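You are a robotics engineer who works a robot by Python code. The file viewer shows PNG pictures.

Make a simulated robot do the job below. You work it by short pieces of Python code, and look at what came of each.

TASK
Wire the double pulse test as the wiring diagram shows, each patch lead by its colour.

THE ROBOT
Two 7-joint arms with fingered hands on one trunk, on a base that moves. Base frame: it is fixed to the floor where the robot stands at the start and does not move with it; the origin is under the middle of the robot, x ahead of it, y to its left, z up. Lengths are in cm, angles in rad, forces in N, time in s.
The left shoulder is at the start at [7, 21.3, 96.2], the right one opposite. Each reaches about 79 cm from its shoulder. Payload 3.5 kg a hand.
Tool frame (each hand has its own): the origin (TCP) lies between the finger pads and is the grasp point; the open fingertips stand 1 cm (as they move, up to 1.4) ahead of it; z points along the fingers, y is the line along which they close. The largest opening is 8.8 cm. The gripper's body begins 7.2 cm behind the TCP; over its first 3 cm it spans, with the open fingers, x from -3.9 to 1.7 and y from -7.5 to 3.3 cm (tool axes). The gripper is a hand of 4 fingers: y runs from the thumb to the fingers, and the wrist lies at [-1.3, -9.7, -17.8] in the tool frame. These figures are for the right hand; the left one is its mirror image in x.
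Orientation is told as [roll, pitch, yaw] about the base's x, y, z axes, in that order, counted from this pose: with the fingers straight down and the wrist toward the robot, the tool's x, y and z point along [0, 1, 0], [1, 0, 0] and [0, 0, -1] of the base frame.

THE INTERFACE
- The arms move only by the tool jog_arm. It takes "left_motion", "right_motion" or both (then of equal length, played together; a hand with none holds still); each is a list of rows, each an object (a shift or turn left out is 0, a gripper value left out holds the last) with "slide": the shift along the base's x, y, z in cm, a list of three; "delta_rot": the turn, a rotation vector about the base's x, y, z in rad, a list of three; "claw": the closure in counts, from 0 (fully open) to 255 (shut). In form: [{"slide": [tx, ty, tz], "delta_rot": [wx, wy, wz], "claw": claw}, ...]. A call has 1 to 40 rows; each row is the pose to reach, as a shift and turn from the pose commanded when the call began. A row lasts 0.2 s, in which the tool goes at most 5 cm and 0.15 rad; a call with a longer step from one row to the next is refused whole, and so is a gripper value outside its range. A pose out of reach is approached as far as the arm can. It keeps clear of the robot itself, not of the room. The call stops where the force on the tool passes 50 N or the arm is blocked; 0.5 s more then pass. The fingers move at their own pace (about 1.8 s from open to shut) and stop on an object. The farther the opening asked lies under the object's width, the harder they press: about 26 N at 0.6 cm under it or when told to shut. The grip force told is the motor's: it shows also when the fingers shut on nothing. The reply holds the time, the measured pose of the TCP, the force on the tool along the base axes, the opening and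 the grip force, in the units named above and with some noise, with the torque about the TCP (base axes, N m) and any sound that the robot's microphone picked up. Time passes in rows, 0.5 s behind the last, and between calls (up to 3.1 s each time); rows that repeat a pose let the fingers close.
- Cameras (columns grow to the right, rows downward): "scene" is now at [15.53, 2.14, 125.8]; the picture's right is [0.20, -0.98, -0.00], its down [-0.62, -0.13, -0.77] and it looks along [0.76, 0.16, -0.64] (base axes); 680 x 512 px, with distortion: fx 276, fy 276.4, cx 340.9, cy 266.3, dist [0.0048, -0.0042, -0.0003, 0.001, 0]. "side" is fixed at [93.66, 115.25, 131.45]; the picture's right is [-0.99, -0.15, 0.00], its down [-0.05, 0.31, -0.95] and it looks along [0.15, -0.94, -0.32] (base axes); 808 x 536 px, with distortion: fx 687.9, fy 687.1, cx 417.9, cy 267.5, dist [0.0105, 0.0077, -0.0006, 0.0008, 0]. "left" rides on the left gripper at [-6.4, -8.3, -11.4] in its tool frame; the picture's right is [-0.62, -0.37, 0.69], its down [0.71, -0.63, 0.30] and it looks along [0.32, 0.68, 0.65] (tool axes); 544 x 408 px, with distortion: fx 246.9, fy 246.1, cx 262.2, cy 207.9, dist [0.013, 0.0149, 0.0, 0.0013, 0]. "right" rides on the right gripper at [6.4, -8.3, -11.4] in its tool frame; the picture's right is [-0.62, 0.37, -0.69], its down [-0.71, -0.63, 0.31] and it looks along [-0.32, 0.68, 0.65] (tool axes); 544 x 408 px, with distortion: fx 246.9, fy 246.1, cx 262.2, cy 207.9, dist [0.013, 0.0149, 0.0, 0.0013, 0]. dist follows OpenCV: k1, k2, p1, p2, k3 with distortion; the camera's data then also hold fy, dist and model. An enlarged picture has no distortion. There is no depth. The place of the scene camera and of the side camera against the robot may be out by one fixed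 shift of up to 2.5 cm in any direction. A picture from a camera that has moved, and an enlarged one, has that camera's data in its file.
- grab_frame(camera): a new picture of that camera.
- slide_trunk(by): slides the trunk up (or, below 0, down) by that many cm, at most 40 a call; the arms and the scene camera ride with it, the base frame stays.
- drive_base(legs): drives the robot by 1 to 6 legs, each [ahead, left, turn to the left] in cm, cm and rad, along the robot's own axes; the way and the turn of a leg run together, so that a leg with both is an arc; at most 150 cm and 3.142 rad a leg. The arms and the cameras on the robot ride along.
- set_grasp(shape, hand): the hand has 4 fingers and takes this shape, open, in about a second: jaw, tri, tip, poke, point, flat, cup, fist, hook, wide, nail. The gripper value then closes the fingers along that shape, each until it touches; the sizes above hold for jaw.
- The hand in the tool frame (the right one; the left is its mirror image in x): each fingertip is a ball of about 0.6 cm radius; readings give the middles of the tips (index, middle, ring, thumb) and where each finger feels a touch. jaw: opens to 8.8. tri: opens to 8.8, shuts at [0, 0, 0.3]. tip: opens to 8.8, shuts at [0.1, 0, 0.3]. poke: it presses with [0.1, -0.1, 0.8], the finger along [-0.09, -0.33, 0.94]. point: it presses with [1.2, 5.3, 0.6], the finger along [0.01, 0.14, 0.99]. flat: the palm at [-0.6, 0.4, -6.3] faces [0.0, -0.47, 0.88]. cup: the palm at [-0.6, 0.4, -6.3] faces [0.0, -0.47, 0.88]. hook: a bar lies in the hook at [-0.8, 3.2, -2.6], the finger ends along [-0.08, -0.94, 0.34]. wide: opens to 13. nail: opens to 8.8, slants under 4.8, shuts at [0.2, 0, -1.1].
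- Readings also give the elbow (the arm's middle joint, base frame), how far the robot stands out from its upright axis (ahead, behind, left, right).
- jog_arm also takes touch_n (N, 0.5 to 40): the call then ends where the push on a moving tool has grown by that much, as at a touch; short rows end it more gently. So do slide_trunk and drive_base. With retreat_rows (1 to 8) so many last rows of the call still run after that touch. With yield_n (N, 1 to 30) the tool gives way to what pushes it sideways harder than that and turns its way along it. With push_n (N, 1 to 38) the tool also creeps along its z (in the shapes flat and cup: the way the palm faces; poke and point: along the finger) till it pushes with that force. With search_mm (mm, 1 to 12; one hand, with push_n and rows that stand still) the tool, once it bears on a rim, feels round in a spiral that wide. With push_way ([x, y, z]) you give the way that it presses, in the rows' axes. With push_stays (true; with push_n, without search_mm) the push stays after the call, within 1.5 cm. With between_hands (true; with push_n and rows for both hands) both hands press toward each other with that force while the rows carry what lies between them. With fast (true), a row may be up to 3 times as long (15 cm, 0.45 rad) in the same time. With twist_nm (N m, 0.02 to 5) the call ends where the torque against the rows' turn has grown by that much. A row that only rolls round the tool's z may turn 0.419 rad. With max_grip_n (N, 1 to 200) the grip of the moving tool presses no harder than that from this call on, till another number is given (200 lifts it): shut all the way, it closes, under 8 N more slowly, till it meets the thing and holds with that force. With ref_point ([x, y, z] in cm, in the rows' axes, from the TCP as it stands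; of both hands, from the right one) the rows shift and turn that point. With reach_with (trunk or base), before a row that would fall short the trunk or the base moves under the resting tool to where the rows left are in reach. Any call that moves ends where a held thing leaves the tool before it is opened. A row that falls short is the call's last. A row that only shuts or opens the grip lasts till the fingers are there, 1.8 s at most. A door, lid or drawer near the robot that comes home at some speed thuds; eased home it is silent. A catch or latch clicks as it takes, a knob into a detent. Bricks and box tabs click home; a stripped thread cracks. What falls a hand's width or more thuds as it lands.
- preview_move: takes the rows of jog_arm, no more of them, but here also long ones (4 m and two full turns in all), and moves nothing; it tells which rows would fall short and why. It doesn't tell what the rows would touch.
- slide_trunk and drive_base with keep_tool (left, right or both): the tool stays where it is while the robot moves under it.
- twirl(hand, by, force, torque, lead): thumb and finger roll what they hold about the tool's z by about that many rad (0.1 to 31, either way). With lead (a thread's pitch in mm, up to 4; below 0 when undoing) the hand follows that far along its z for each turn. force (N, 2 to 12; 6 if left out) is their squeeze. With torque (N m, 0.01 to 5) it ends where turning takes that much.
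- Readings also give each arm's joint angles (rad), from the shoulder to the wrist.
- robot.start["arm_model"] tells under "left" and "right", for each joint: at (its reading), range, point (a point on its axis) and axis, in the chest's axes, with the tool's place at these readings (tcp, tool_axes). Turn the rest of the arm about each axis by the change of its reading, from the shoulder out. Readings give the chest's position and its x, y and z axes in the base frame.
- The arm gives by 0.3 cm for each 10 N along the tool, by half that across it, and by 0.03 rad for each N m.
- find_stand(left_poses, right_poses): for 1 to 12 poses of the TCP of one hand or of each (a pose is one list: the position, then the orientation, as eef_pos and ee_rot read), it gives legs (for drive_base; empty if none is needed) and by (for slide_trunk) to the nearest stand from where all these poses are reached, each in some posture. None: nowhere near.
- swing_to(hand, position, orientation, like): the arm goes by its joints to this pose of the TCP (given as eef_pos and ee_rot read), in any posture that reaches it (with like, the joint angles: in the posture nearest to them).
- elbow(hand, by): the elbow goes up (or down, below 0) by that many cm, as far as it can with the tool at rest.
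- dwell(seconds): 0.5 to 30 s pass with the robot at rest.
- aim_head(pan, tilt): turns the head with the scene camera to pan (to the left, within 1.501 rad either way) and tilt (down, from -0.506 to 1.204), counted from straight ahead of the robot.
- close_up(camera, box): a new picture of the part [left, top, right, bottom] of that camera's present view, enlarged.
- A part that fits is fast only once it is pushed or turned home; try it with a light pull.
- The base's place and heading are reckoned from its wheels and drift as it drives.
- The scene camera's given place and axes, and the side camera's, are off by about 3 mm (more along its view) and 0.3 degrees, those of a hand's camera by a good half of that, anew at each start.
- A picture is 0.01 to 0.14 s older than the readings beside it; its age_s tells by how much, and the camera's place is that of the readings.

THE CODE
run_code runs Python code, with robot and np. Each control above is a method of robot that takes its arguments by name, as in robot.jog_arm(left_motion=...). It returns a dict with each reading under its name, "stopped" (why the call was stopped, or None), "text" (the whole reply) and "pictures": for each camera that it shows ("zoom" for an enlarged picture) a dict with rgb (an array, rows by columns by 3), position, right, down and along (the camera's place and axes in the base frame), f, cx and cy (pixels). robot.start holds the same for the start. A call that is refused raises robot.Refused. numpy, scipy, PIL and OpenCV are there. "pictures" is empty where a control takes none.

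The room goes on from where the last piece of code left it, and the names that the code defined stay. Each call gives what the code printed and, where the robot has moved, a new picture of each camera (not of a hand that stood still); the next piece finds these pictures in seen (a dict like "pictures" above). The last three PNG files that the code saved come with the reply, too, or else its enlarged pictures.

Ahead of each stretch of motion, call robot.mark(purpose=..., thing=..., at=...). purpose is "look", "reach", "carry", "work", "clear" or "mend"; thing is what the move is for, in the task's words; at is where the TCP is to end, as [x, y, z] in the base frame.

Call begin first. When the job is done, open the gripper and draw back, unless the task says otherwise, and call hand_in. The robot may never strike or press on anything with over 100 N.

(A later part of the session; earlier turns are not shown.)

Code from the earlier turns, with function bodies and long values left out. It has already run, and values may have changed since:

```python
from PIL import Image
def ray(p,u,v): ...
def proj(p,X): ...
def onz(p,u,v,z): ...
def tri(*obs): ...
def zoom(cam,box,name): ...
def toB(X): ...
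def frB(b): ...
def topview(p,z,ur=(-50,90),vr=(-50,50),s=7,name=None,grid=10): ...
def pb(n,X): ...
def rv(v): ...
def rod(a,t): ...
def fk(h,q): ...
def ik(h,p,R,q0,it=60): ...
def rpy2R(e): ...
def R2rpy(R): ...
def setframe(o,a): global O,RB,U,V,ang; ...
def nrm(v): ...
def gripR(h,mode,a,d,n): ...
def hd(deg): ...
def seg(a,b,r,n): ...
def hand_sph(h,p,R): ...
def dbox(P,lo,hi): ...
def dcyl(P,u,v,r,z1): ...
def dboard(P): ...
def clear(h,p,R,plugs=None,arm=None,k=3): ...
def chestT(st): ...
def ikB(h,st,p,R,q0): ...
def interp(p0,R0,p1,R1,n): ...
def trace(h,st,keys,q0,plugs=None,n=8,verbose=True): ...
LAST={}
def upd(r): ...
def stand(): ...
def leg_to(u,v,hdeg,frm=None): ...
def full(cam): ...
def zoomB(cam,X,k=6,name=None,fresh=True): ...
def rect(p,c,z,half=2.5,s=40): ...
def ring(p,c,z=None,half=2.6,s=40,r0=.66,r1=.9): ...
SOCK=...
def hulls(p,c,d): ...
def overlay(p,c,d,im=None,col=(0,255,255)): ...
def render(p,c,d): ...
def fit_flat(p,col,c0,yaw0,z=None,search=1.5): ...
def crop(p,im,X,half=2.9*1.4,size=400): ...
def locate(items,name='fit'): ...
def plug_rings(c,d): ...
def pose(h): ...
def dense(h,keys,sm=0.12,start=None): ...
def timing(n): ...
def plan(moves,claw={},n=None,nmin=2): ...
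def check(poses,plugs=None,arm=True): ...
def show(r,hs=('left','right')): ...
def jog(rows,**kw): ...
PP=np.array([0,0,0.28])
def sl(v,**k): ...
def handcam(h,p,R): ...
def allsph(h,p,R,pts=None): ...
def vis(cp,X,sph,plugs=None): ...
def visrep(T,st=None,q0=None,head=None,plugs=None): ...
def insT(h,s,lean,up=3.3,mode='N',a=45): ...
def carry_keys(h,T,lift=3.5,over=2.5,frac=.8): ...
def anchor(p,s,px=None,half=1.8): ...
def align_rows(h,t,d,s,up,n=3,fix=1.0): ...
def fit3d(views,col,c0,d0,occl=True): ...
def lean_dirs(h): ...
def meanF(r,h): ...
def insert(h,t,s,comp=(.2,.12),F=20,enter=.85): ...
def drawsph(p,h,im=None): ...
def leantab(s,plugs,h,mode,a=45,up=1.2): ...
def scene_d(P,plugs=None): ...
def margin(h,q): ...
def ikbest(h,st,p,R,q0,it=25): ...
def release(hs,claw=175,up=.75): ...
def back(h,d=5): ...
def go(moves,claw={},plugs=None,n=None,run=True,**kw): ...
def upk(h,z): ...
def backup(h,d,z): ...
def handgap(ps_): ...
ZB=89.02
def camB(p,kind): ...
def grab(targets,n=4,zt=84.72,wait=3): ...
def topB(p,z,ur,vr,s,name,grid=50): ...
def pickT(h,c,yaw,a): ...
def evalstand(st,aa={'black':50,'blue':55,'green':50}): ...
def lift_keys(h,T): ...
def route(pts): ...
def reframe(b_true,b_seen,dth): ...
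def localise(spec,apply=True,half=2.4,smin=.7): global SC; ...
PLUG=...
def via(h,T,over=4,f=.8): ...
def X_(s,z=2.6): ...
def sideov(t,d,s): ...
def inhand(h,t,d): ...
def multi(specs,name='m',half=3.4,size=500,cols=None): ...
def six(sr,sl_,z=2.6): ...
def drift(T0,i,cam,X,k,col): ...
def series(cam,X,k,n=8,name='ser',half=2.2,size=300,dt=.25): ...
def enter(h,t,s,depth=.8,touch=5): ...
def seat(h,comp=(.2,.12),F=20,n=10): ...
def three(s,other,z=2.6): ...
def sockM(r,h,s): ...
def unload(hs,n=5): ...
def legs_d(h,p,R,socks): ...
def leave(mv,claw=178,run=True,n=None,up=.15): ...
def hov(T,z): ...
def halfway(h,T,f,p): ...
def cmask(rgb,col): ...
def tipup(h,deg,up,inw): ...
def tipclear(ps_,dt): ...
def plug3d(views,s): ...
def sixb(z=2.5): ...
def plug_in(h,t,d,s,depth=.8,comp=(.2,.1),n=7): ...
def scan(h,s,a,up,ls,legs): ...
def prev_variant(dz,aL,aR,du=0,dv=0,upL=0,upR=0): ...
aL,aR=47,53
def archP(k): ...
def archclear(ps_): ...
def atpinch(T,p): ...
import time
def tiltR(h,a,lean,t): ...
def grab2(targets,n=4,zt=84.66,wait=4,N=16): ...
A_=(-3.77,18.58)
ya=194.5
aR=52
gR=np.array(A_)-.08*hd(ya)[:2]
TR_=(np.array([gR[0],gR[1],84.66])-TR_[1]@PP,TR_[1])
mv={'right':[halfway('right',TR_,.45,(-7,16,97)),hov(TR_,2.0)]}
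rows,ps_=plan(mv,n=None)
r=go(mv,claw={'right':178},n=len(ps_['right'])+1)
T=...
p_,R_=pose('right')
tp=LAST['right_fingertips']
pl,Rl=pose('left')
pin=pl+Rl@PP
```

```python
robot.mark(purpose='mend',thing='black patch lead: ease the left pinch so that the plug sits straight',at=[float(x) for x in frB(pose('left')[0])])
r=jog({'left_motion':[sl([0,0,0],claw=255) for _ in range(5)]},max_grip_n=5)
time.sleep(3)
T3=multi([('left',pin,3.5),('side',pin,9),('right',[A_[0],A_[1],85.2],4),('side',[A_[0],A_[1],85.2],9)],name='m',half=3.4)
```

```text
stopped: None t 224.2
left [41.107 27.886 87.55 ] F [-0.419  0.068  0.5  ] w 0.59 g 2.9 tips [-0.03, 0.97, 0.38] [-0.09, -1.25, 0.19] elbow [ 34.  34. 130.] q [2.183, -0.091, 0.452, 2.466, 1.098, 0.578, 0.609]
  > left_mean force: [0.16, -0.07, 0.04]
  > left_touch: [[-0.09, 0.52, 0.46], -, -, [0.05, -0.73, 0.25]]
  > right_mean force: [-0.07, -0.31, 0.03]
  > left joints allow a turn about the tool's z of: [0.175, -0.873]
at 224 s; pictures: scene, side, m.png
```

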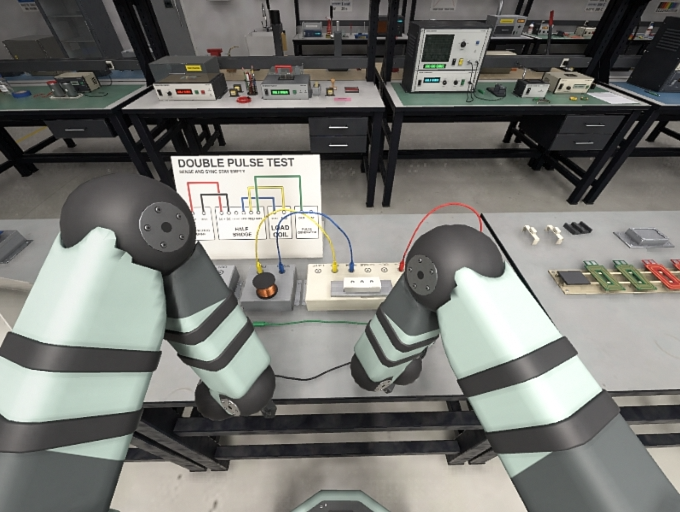

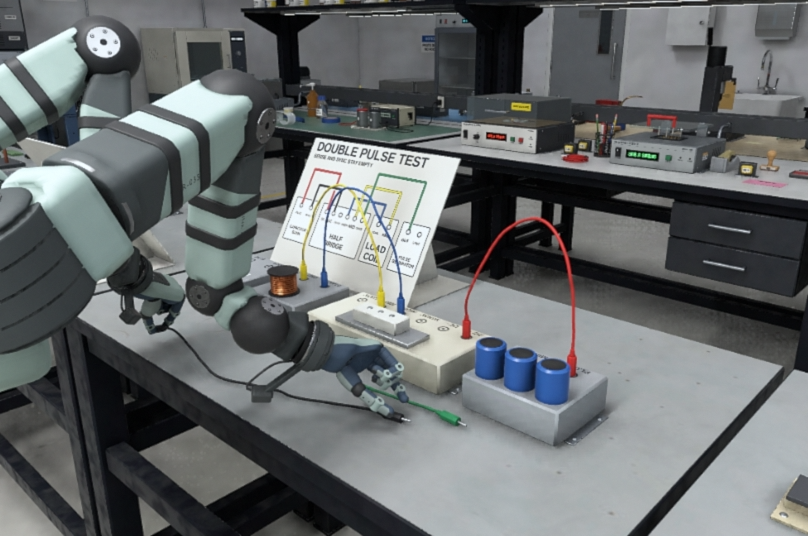

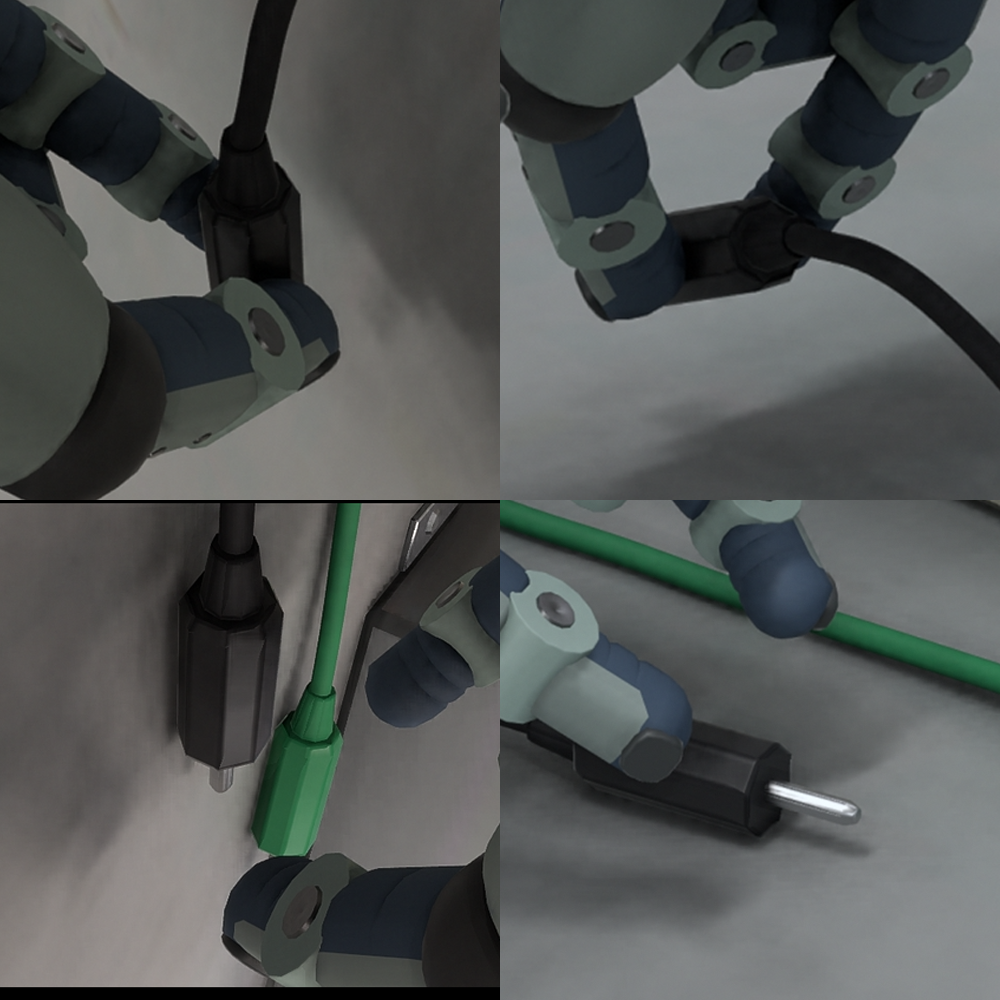

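```python
ps,pr=T3[3],T3[2]
tip=onz(ps,358,313,84.65);ff=onz(ps,268,293,84.65);print('side tip',tip,'face',ff)
tip2=onz(pr,222,288,84.65);nk2=onz(pr,236,48,84.65);print('right tip',tip2,'neck',nk2)
ims=[]
for c,y in (((-2.70,18.85),195),):
    C=np.array([c[0],c[1],84.65])
    for q in (pr,ps): ims.append(overlay(q,C,hd(y)))
Image.fromarray(np.hstack(ims)).save('fit.png')
print(tip-2.8*hd(195))
```

```text
side tip [-5.332 18.106 84.65 ] face [-4.08  18.558 84.65 ]
right tip [-5.428 17.796 84.65 ] neck [-0.445 19.113 84.65 ]
[-2.628 18.831 84.65 ]
at 224 s; pictures: fit.png
```

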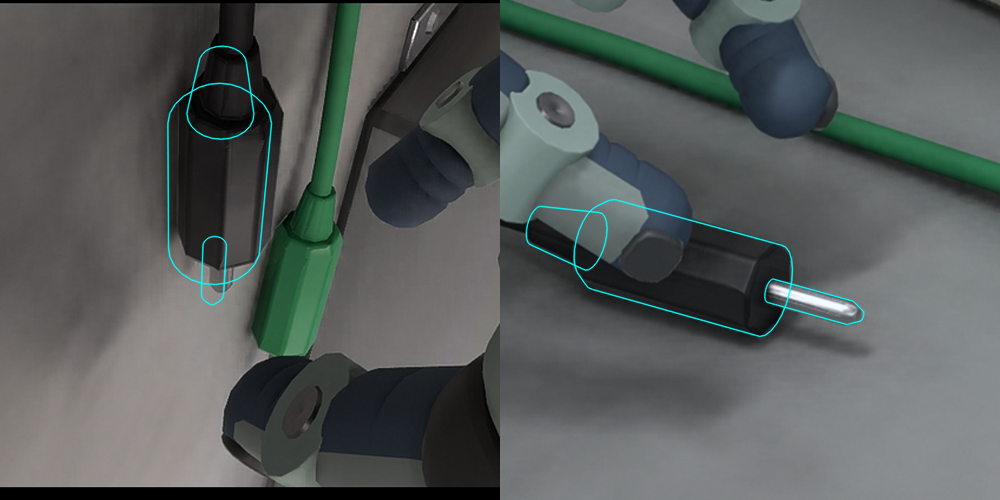

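```python
A_=(-2.68,18.82);ya=195;gR=np.array(A_)-.03*hd(ya)[:2]
robot.mark(purpose='mend',thing='black patch lead: pick the fallen plug up again',at=[float(x) for x in frB([gR[0],gR[1],84.8])])
r=grab2({'right':(gR,TR_[1])},n=4,zt=84.66,wait=5,N=7)
time.sleep(1)
T=multi([('right',[A_[0],A_[1],84.65],4),('side',[A_[0],A_[1],84.65],9)])
print(LAST['left_fingertips'],LAST['left_grip_force'])
```

```text
right 4 rows; ik ok [(0.5, 'idx', 'table', 3), (5.5, 'mid', 'hb', 0), (7.4, 'mid', 'module', 1), (7.7, 'ring', 'capbox', 0)] q [ 1.91 -0.34  0.4   1.95  1.27  0.51  0.18] elbow [  7.  33. 122.]
stopped: None t 225.7
right [-2.449 19.02  84.79 ] F [ 0.99  -0.519  0.2  ] w 2.36 g 0.0 tips [0.0, 1.96, 0.24] [0.04, -2.02, 0.27] elbow [  7.  34. 122.] q [1.915, -0.353, 0.412, 1.951, 1.279, 0.508, 0.187]
  > left_touch: [[-0.08, 0.54, 0.37], -, -, [-0.02, -0.69, 0.32]]
  > right_touch: [-, -, -, [0.24, -2.31, 1.02]]
  > right joints allow a turn about the tool's z of: [0.175, -2.269]
right corr [ 0.007 -0.082  0.   ]
stopped: None t 227.8
right [-2.488 18.868 85.   ] F [-0.536  0.231  1.4  ] w 0.55 g 7.0 tips [0.11, 0.9, 0.38] [-0.03, -1.03, 0.33] elbow [  7.  34. 122.] q [1.918, -0.351, 0.414, 1.95, 1.278, 0.506, 0.182]
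  > left_mean force: [0.06, -0.12, -0.06]
  > left_touch: [[0.03, 0.53, 0.45], -, -, [0.18, -0.71, 0.31]]
  > right_mean force: [-0.4, 0.71, 0.88]
  > right_touch: [[0.16, 0.72, 0.45], -, -, [0.06, -0.61, 0.31]]
  > right joints allow a turn about the tool's z of: [0.175, -2.269]
right pinch [-2.702 18.813 84.827]
[[-0.03, 0.97, 0.38], [0.74, -0.31, -4.5], [2.09, -0.45, -5.1], [0.16, -1.15, 0.21]] 3.5
at 228 s; pictures: scene, right, side, m.png
```

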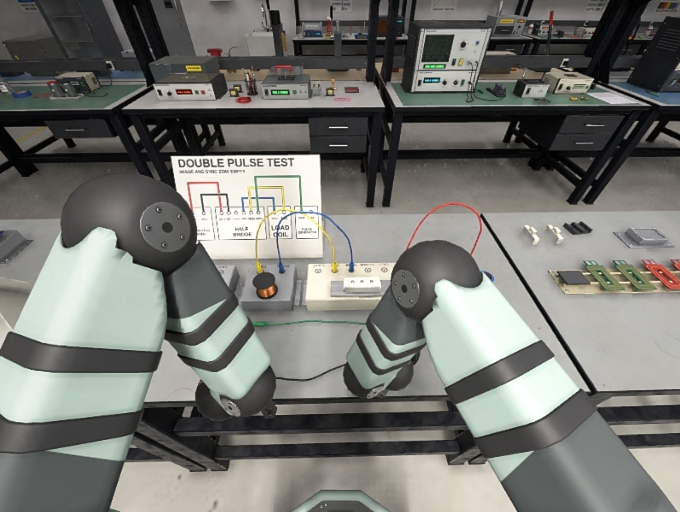

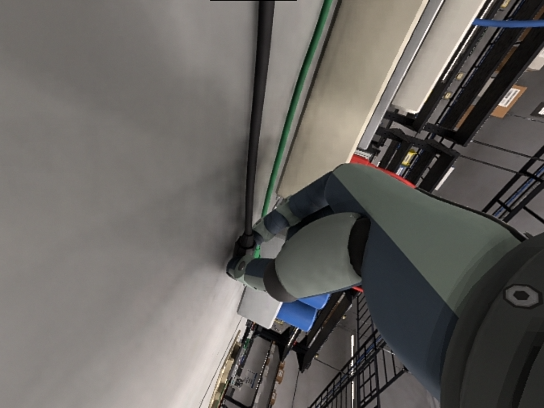

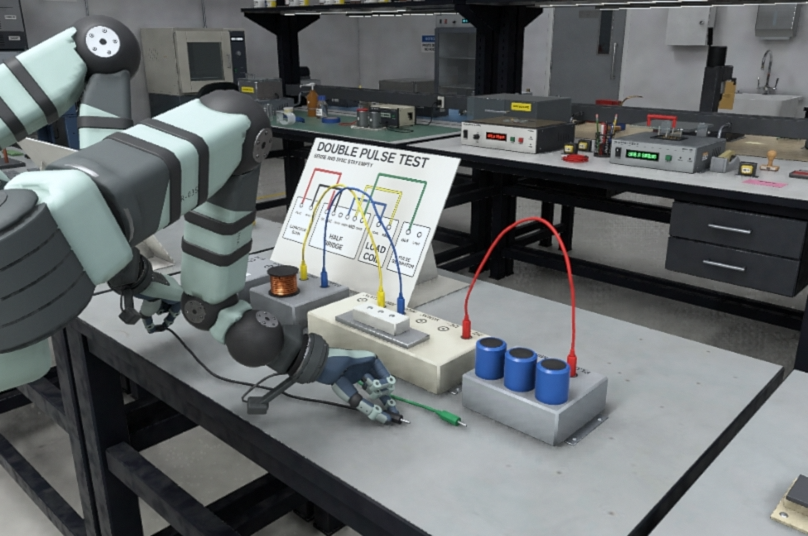

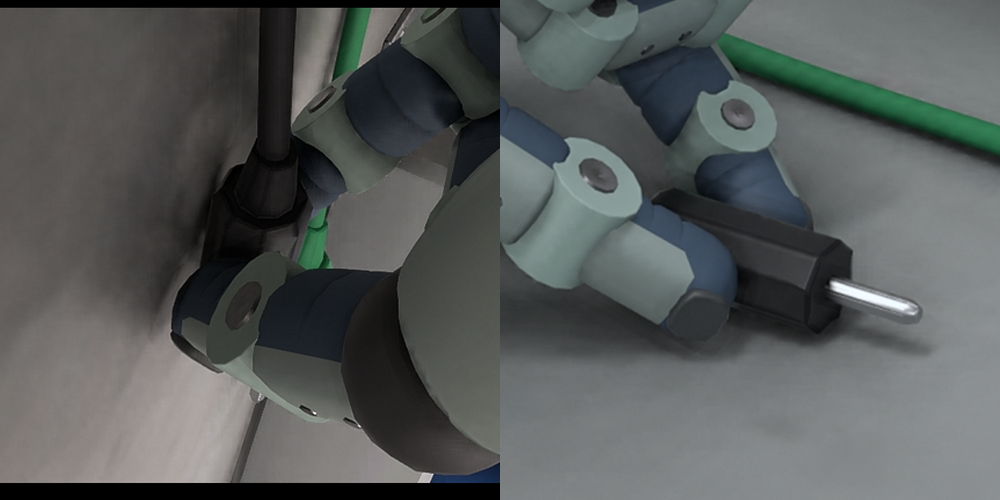

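```python
dt={'right':pose('right')[1].T@hd(ya),'left':np.array([np.cos(np.radians(aL)),0,np.sin(np.radians(aL))])}
IR=insT('right','MINUS',139,4.2,'N',aR);IL=insT('left','DC-',21,4.0,'N',aL)
mv={'right':[halfway('right',IR,.08,(-2.5,18.8,88.5)),halfway('right',IR,.55,(-5.5,16.5,98)),halfway('right',IR,.92,(-10.3,6,100)),(IR[0]+[.2,.6,3.5],IR[1]),IR],
    'left':[halfway('left',IL,.05,(39,25.5,89.5)),halfway('left',IL,.42,(28,18.5,96.5)),halfway('left',IL,.92,(9.5,9.5,98.5)),(IL[0]+[0,1.2,3],IL[1]),IL]}
rows,ps_=plan(mv,n=24);tipclear(ps_,dt);archclear(ps_);print(handgap(ps_).min())
print([round(float(np.linalg.norm(a[0]-b[0])),1) for a,b in zip(ps_['left'],ps_['right'])])
robot.mark(purpose='carry',thing='black patch lead to MINUS and DC-',at=[float(x) for x in frB(IR[0])])
r=go(mv,n=24,max_grip_n=8)
if r is not None:
    time.sleep(2.5)
    T=multi([('scene',X_('MINUS'),8),('left',X_('MINUS'),4.2),('side',X_('MINUS'),9),('scene',X_('DC-'),8),('left',X_('DC-'),3.5),('side',X_('DC-'),9)])
```

```text
right pin tip [(1.1, 'capbox'), (1.5, 'table'), (2.6, 'caps')]
left pin tip [(0.9, 'hb'), (2.1, 'module'), (2.6, 'table')]
right arches {'red': (0.9, 'mid', 23), 'yellow': (22.6, 'palm', 1), 'blue': (19.9, 'palm', 1)}
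left arches {'red': (4.4, 'thumb', 23), 'yellow': (5.5, 'palm', 23), 'blue': (1.1, 'palm', 23)}
7.4
[43.9, 42.6, 41.1, 39.6, 38.1, 36.7, 35.2, 33.8, 32.2, 30.4, 28.6, 26.9, 25.4, 23.9, 22.4, 20.9, 19.4, 18.4, 17.9, 17.3, 16.4, 15.9, 15.9, 16.0]
right 24 rows; ik ok [(1.5, 'ring', 'plugPLUS', 23), (1.6, 'idx', 'table', 0), (2.0, 'ring', 'caps', 23), (4.4, 'ring', 'capbox', 23)] q [2.03 0.68 0.56 1.5  0.28 0.27 0.18] elbow [-21.  38. 124.]
left 24 rows; ik ok [(2.4, 'ring', 'plugHIGH', 23), (3.3, 'thumb', 'module', 23), (3.8, 'ring', 'hb', 23), (4.0, 'idx', 'table', 0)] q [ 1.8  -0.2   0.79  1.04  0.45  0.24  0.51] elbow [ 31.  31. 120.]
['every row is in reach']
stopped: None t 233.7
right [-11.226   0.06   93.26 ] F [-0.243 -0.175  0.2  ] w 0.69 g 7.9 tips [0.11, 0.9, 0.38] [0.01, -1.13, 0.13] elbow [-21.  38. 124.] q [2.037, 0.663, 0.564, 1.506, 0.291, 0.278, 0.187]
left [ 4.983  0.084 93.38 ] F [ 0.175 -0.243 -0.5  ] w 0.64 g 3.5 tips [-0.03, 0.97, 0.38] [0.06, -1.07, 0.2] elbow [ 31.  31. 121.] q [1.838, -0.173, 0.778, 1.096, 0.44, 0.253, 0.534]
  > left_touch: [[-0.05, 0.6, 0.37], -, -, [-0.06, -0.74, 0.3]]
  > right_touch: [[0.14, 0.43, 0.26], -, -, [-0.06, -0.75, 0.15]]
  > left joints allow a turn about the tool's z of: [1.396, -0.524]
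  > right joints allow a turn about the tool's z of: [1.222, -1.571]
at 234 s; pictures: scene, right, left, side, m.png
```

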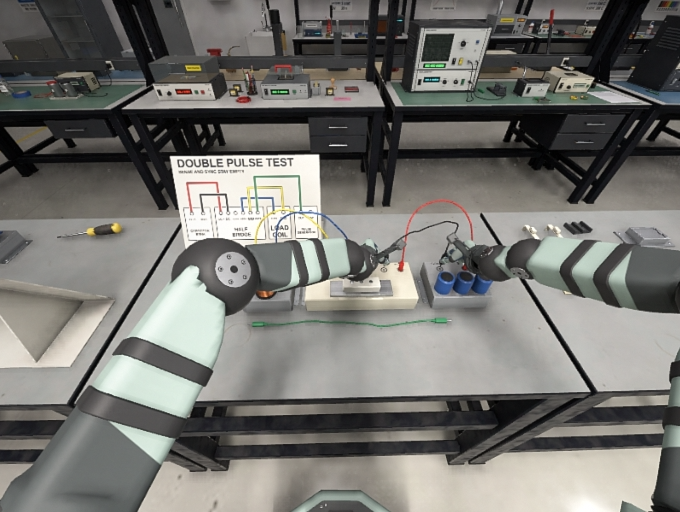

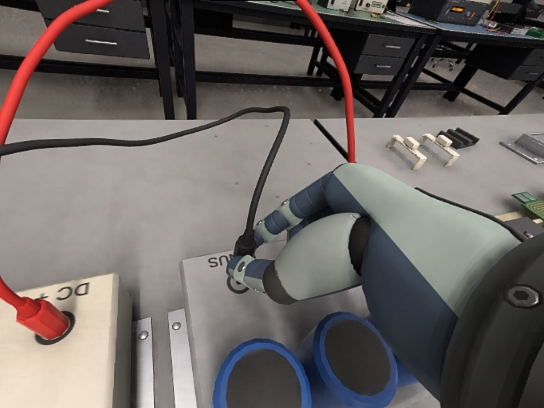

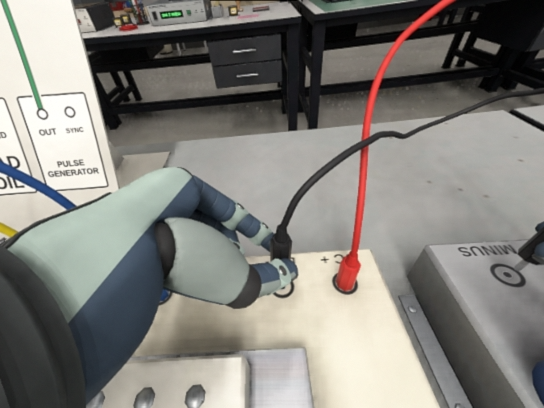

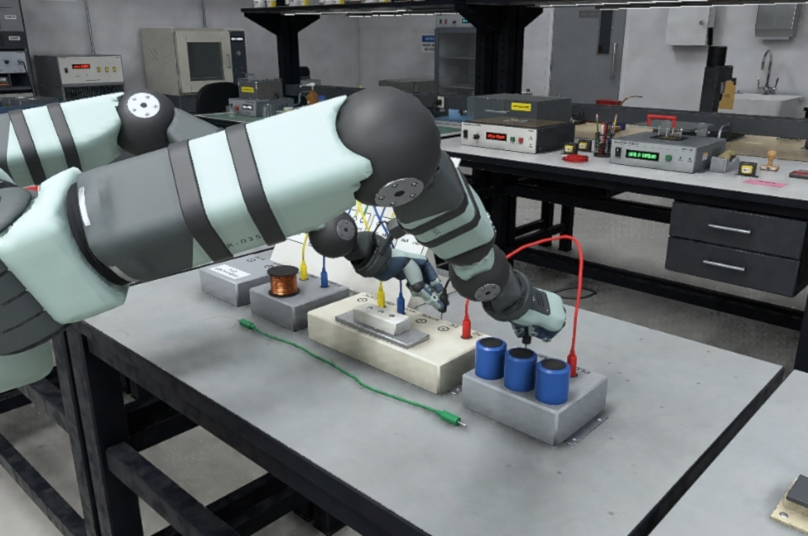

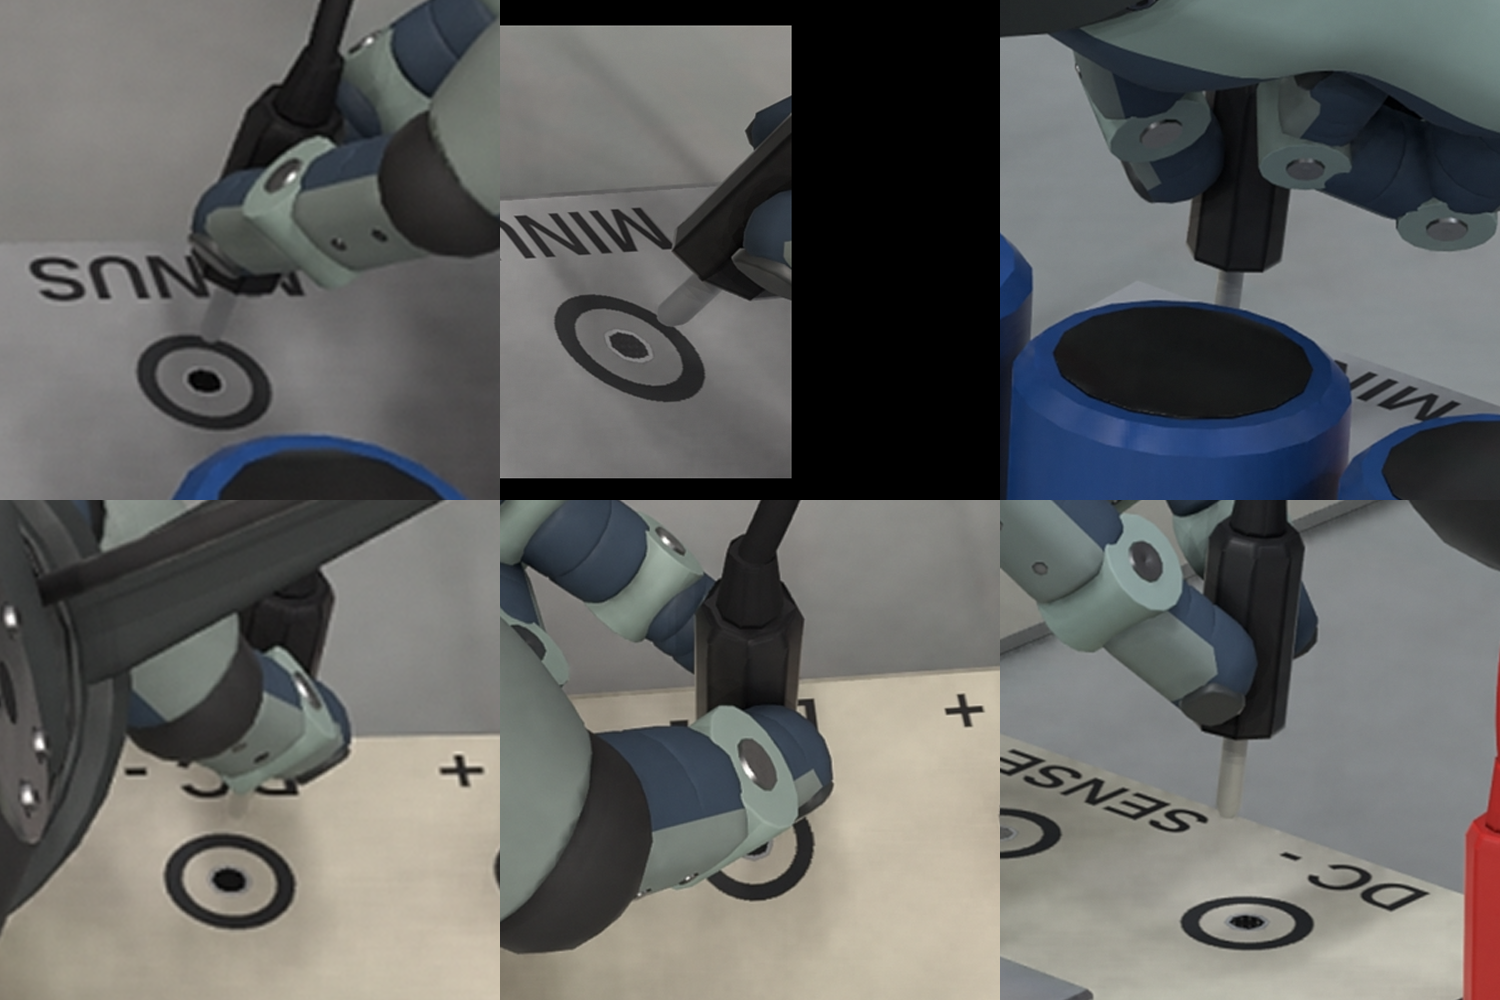

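```python
a0=anchor(T[0],'MINUS',(204,381));a1=anchor(T[1],'MINUS',(128,345))
a3=anchor(T[3],'DC-',(229,380));a5=anchor(T[5],'DC-',(246,422))
sh=a5['position']-T[5]['position'];a2=dict(T[2]);a2['position']=T[2]['position']+sh
tR,dR,imR=plug3d([(a0,(209,338),(322,48)),(a1,(165,319),None,(212,272)),(a2,None,None,(235,268),(229,298),(242,100))],'MINUS')
tL,dL,imL=plug3d([(a3,(237,315),None,(290,100)),(a5,(229,315),None,(241,237),(255,40))],'DC-')
inhand('right',tR,dR);inhand('left',tL,dL)
ims=imR+imL+[overlay(T[4],tL-dL*2.8,dL)[50:450,50:450]]
Image.fromarray(np.vstack([np.hstack(ims[:3]),np.hstack(ims[3:])])).save('fit.png')
```

```text
hole scene [-0.036 -0.009  0.   ]
   hole left [ 0.073 -0.091  0.   ]
   hole scene [-0.    -0.019  0.   ]
   hole side [ 0.103 -0.08   0.   ]
MINUS tip - hole [0.241 0.204 1.053] dir [ 0.042  0.064 -0.997] res 0.072
DC- tip - hole [0.099 0.276 1.576] dir [ 0.072  0.038 -0.997] res 0.035
right tip in tool [-1.765 -0.398  2.664] dir in tool [-0.619 -0.076  0.782] a 51.4
left tip in tool [ 1.761 -0.277  2.162] dir in tool [ 0.736 -0.012  0.677] a 42.6
at 234 s; pictures: fit.png
```

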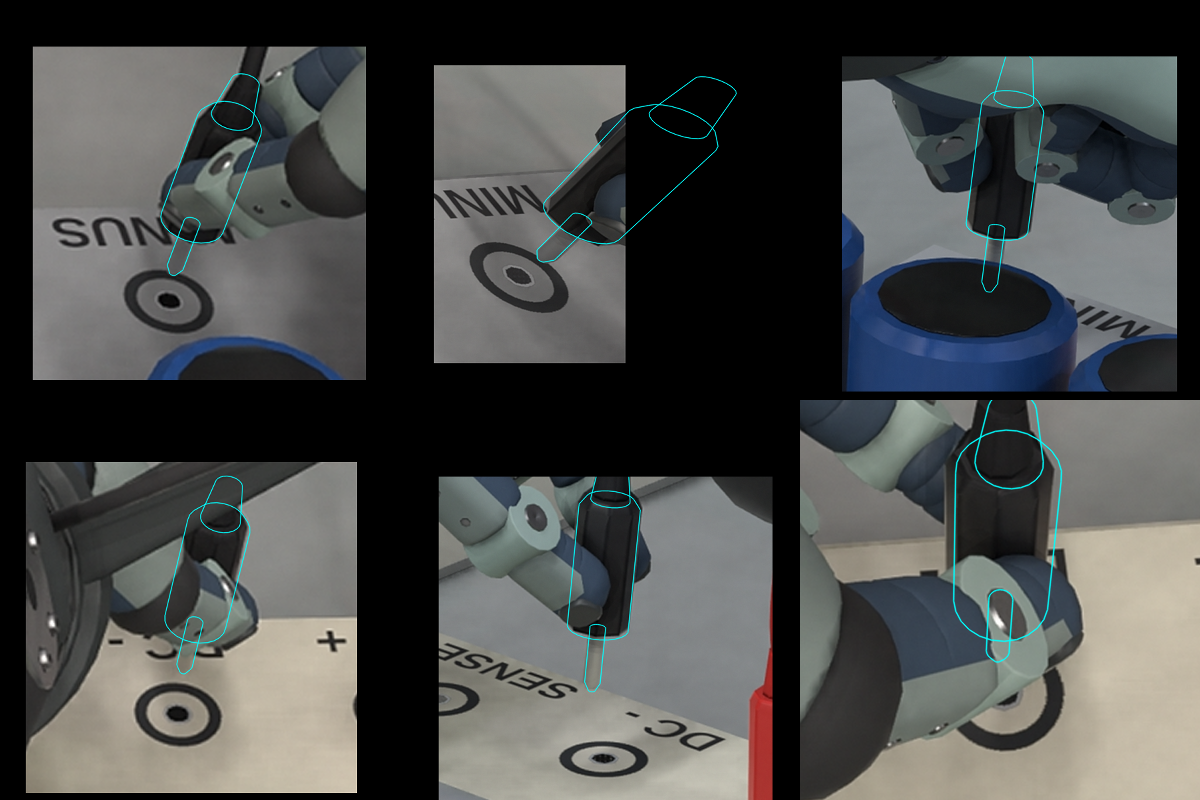

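```python
rows={'right_motion':align_rows('right',tR,dR,'MINUS',.3,n=5,fix=.8),'left_motion':align_rows('left',tL,dL,'DC-',.35,n=5,fix=.8)}
for x in rows['left_motion']: x['claw']=255
robot.mark(purpose='work',thing='black plugs into MINUS and DC-',at=[float(x) for x in frB([SOCK['MINUS'],0,ZB+1.8])])
r=jog(rows,max_grip_n=8,touch_n=6)
time.sleep(2)
T=multi([('scene',X_('MINUS',2.2),8),('left',X_('MINUS',2.2),4.2),('side',X_('MINUS',2.2),9),('scene',X_('DC-',2.2),8),('left',X_('DC-',2.2),3.5),('side',X_('DC-',2.2),9)],half=3.0)
```

```text
stopped: None t 235.2
right [-11.156   0.049  92.71 ] F [-0.315  0.266  0.5  ] w 0.69 g 8.1 tips [0.11, 0.9, 0.38] [0.01, -1.13, 0.13] elbow [-21.  38. 124.] q [2.016, 0.665, 0.55, 1.531, 0.239, 0.367, 0.159]
left [ 4.819 -0.132 92.15 ] F [-0.396  0.208  0.2  ] w 0.64 g 3.8 tips [-0.03, 0.97, 0.38] [0.06, -1.07, 0.2] elbow [ 32.  31. 120.] q [1.792, -0.152, 0.761, 1.105, 0.36, 0.323, 0.532]
  > left_touch: [[-0.07, 0.47, 0.44], -, -, [0.09, -0.7, 0.33]]
  > right_touch: [[0.15, 0.5, 0.29], -, -, [-0.01, -0.72, 0.24]]
  > left joints allow a turn about the tool's z of: [1.222, -0.698]
  > right joints allow a turn about the tool's z of: [1.222, -1.571]
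at 235 s; pictures: scene, right, left, side, m.png
```

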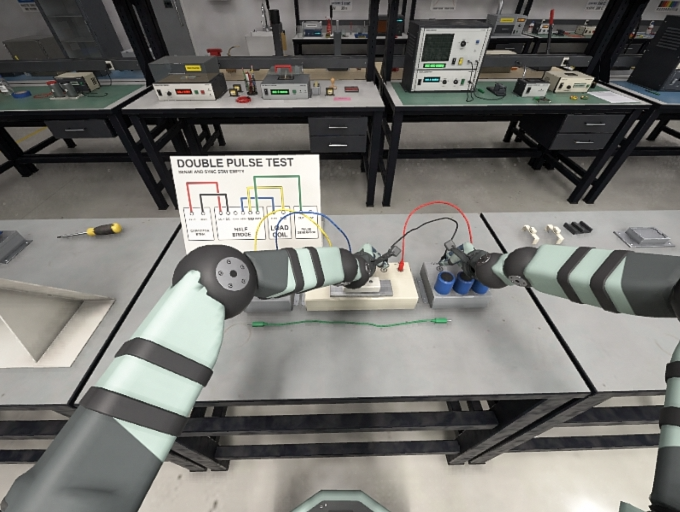

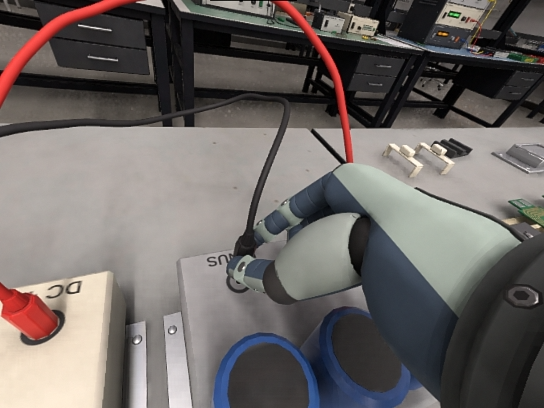

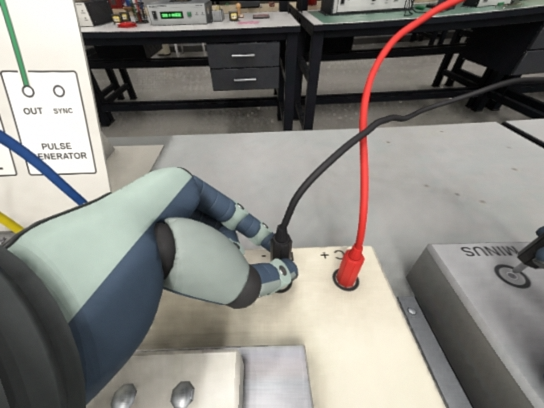

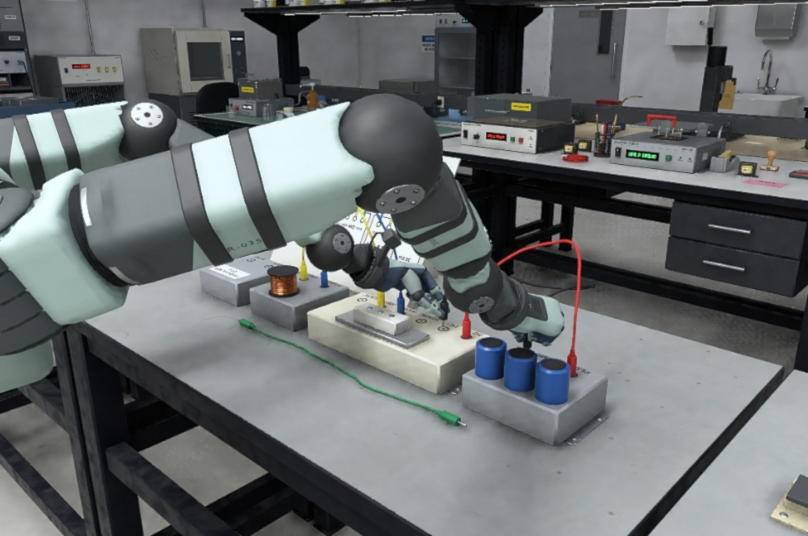

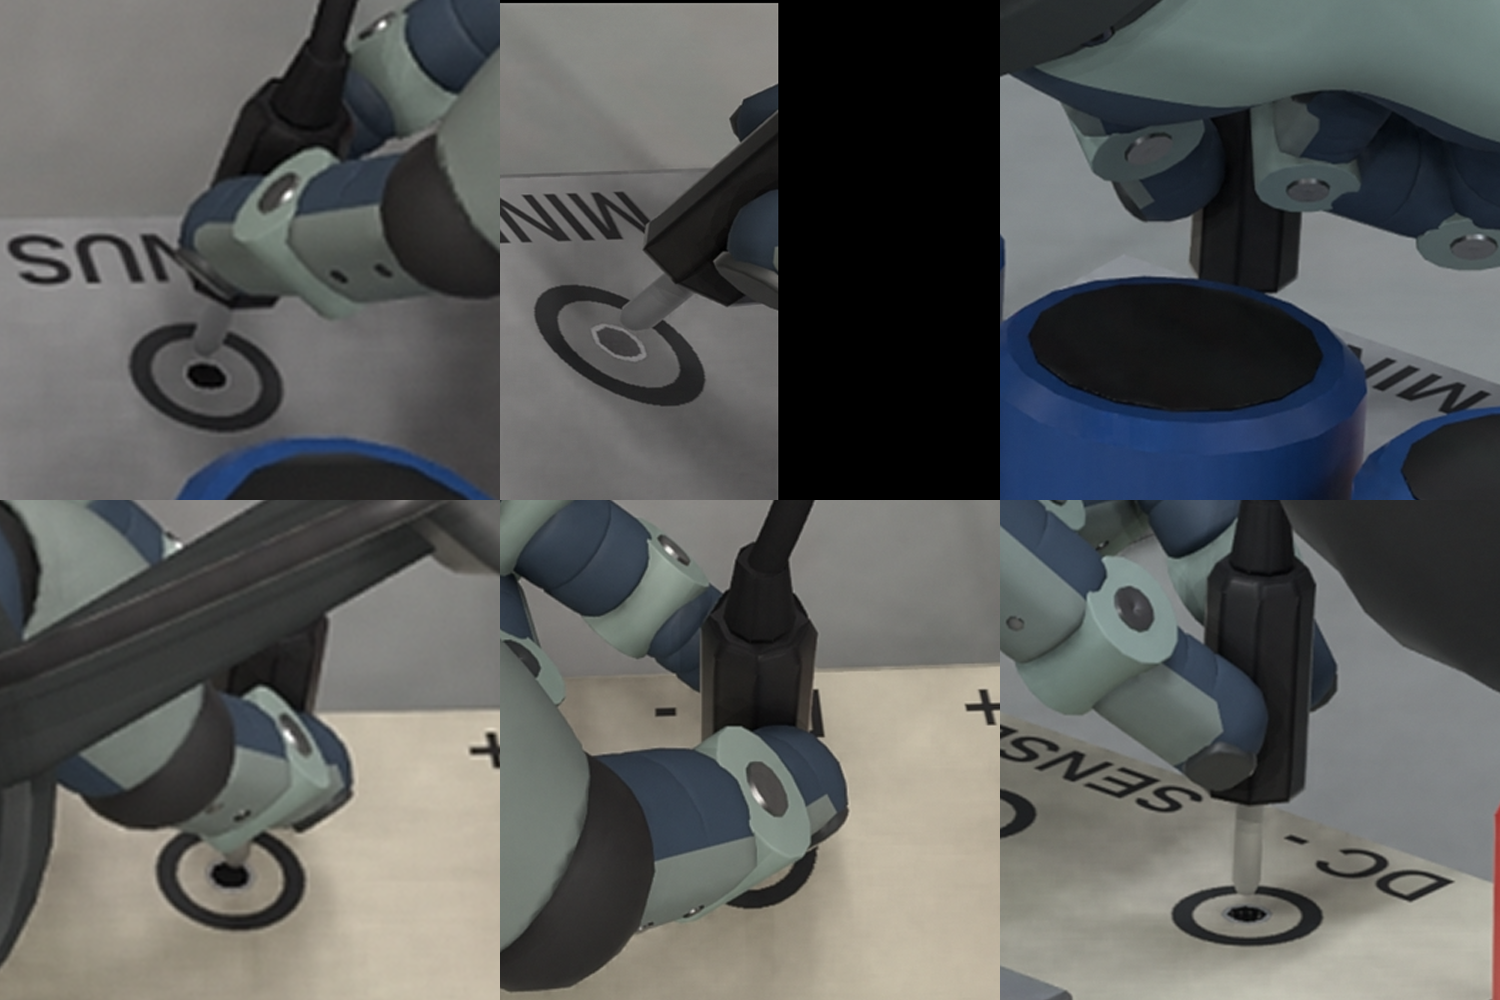

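```python
a0=anchor(T[0],'MINUS',(206,376));a1=anchor(T[1],'MINUS',(119,342))
a3=anchor(T[3],'DC-',(230,375));a5=anchor(T[5],'DC-',(247,414))
sh=a5['position']-T[5]['position'];a2=dict(T[2]);a2['position']=T[2]['position']+sh
tR,dR,imR=plug3d([(a0,(203,351),(330,35)),(a1,(129,322),None,(182,281)),(a2,None,None,(245,285),(246,225))],'MINUS')
tL,dL,imL=plug3d([(a3,(234,361),None,(277,150)),(a5,(246,390),None,(257,300),(262,70))],'DC-')
inhand('right',tR,dR);inhand('left',tL,dL)
ims=imR+imL+[overlay(T[4],tL-dL*2.8,dL)[50:450,50:450]]
Image.fromarray(np.vstack([np.hstack(ims[:3]),np.hstack(ims[3:])])).save('fit.png')
```

```text
hole scene [-0.035  0.     0.   ]
   hole left [ 0.081 -0.122  0.   ]
   hole scene [-0.003 -0.009  0.   ]
   hole side [ 0.098 -0.096 -0.   ]
MINUS tip - hole [0.155 0.005 0.411] dir [ 0.051  0.047 -0.998] res 0.032
DC- tip - hole [-0.014  0.034  0.264] dir [ 0.034  0.017 -0.999] res 0.041
right tip in tool [-1.842 -0.355  2.704] dir in tool [-0.611 -0.13   0.781] a 51.3
left tip in tool [ 1.976 -0.245  2.079] dir in tool [ 0.749 -0.009  0.663] a 41.5
at 235 s; pictures: fit.png
```

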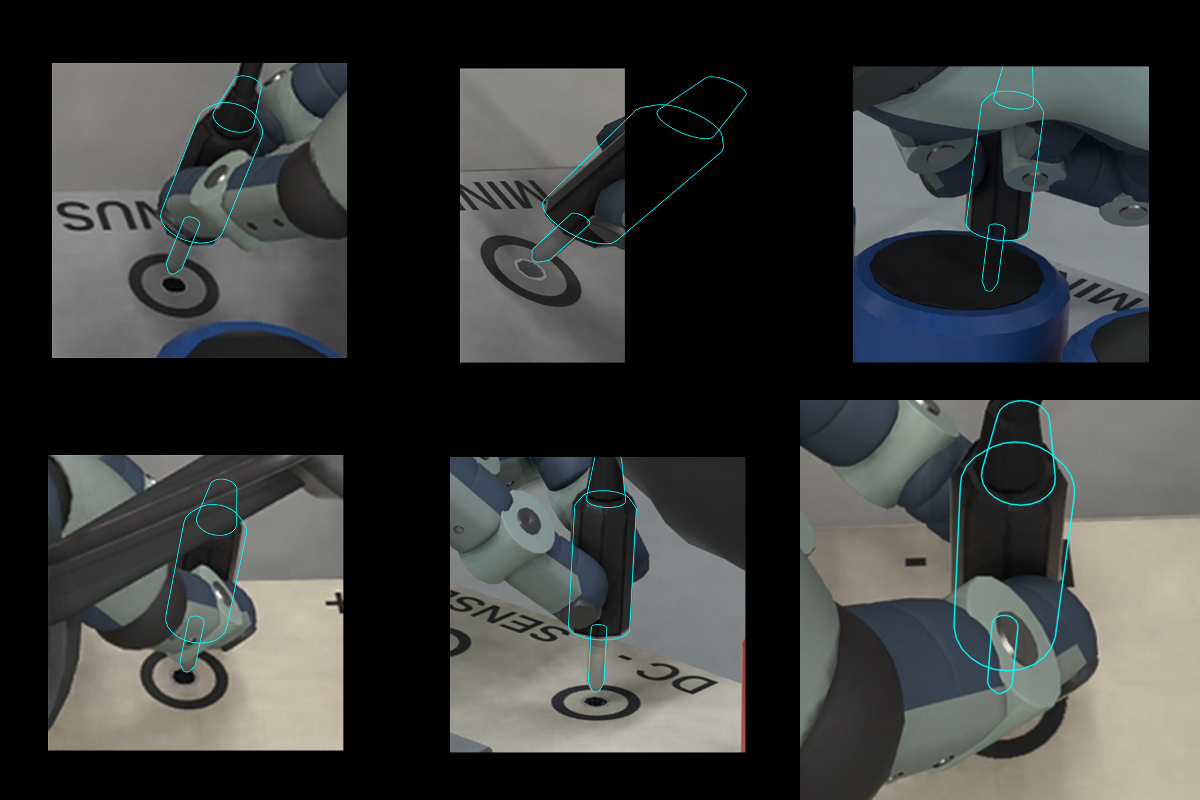

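```python
def enter_rows(t,d,s,depth):
    e=np.array([SOCK[s],0,ZB])-t;dz=-e[2]+depth;z0=max(0,-e[2]-.12);ax=d*[1,1,0]
    return [sl(e*[1,1,0]+[0,0,-z]+ax*k) for z,k in ((z0*.5,0),(z0,0),(z0+(dz-z0)*.35,.2),(z0+(dz-z0)*.7,.8),(dz,1.4))]
dR=nrm([.035,.025,-1]);z0={h:pose(h)[0][2] for h in('left','right')}
r=jog({'right_motion':enter_rows(tR+[-.02,0,0],dR,'MINUS',.65),'left_motion':enter_rows(tL,dL,'DC-',.65)},touch_n=4)
print('depth R',z0['right']-pose('right')[0][2]-(tR[2]-ZB),'L',z0['left']-pose('left')[0][2]-(tL[2]-ZB))
T=multi([('scene',X_('MINUS',2.2),8),('left',X_('MINUS',2.2),4.2),('side',X_('MINUS',2.2),9),('scene',X_('DC-',2.2),8),('left',X_('DC-',2.2),3.5),('side',X_('DC-',2.2),9)],half=3.0)
```

```text
stopped: None t 236.9
right [-11.217   0.03   91.84 ] F [-1.406 -0.273  3.4  ] w 0.44 g 7.7 tips [0.11, 0.9, 0.38] [0.16, -1.09, 0.32] elbow [-21.  38. 123.] q [1.988, 0.663, 0.545, 1.517, 0.213, 0.377, 0.152]
left [ 4.992  0.004 91.23 ] F [ 0.584 -0.812  2.2  ] w 0.6 g 6.4 tips [-0.03, 0.97, 0.38] [0.06, -1.07, 0.2] elbow [ 32.  31. 119.] q [1.773, -0.155, 0.75, 1.094, 0.347, 0.332, 0.529]
  > left_touch: [[-0.03, 0.6, 0.48], -, -, [-0.14, -0.62, 0.21]]
  > right_touch: [[0.11, 0.66, 0.34], -, -, [0.0, -0.55, 0.38]]
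  > left joints allow a turn about the tool's z of: [1.222, -0.698]
  > right joints allow a turn about the tool's z of: [1.571, -1.571]
depth R 0.458859031631107 L 0.6556966143550227
at 237 s; pictures: scene, right, left, side, m.png
```

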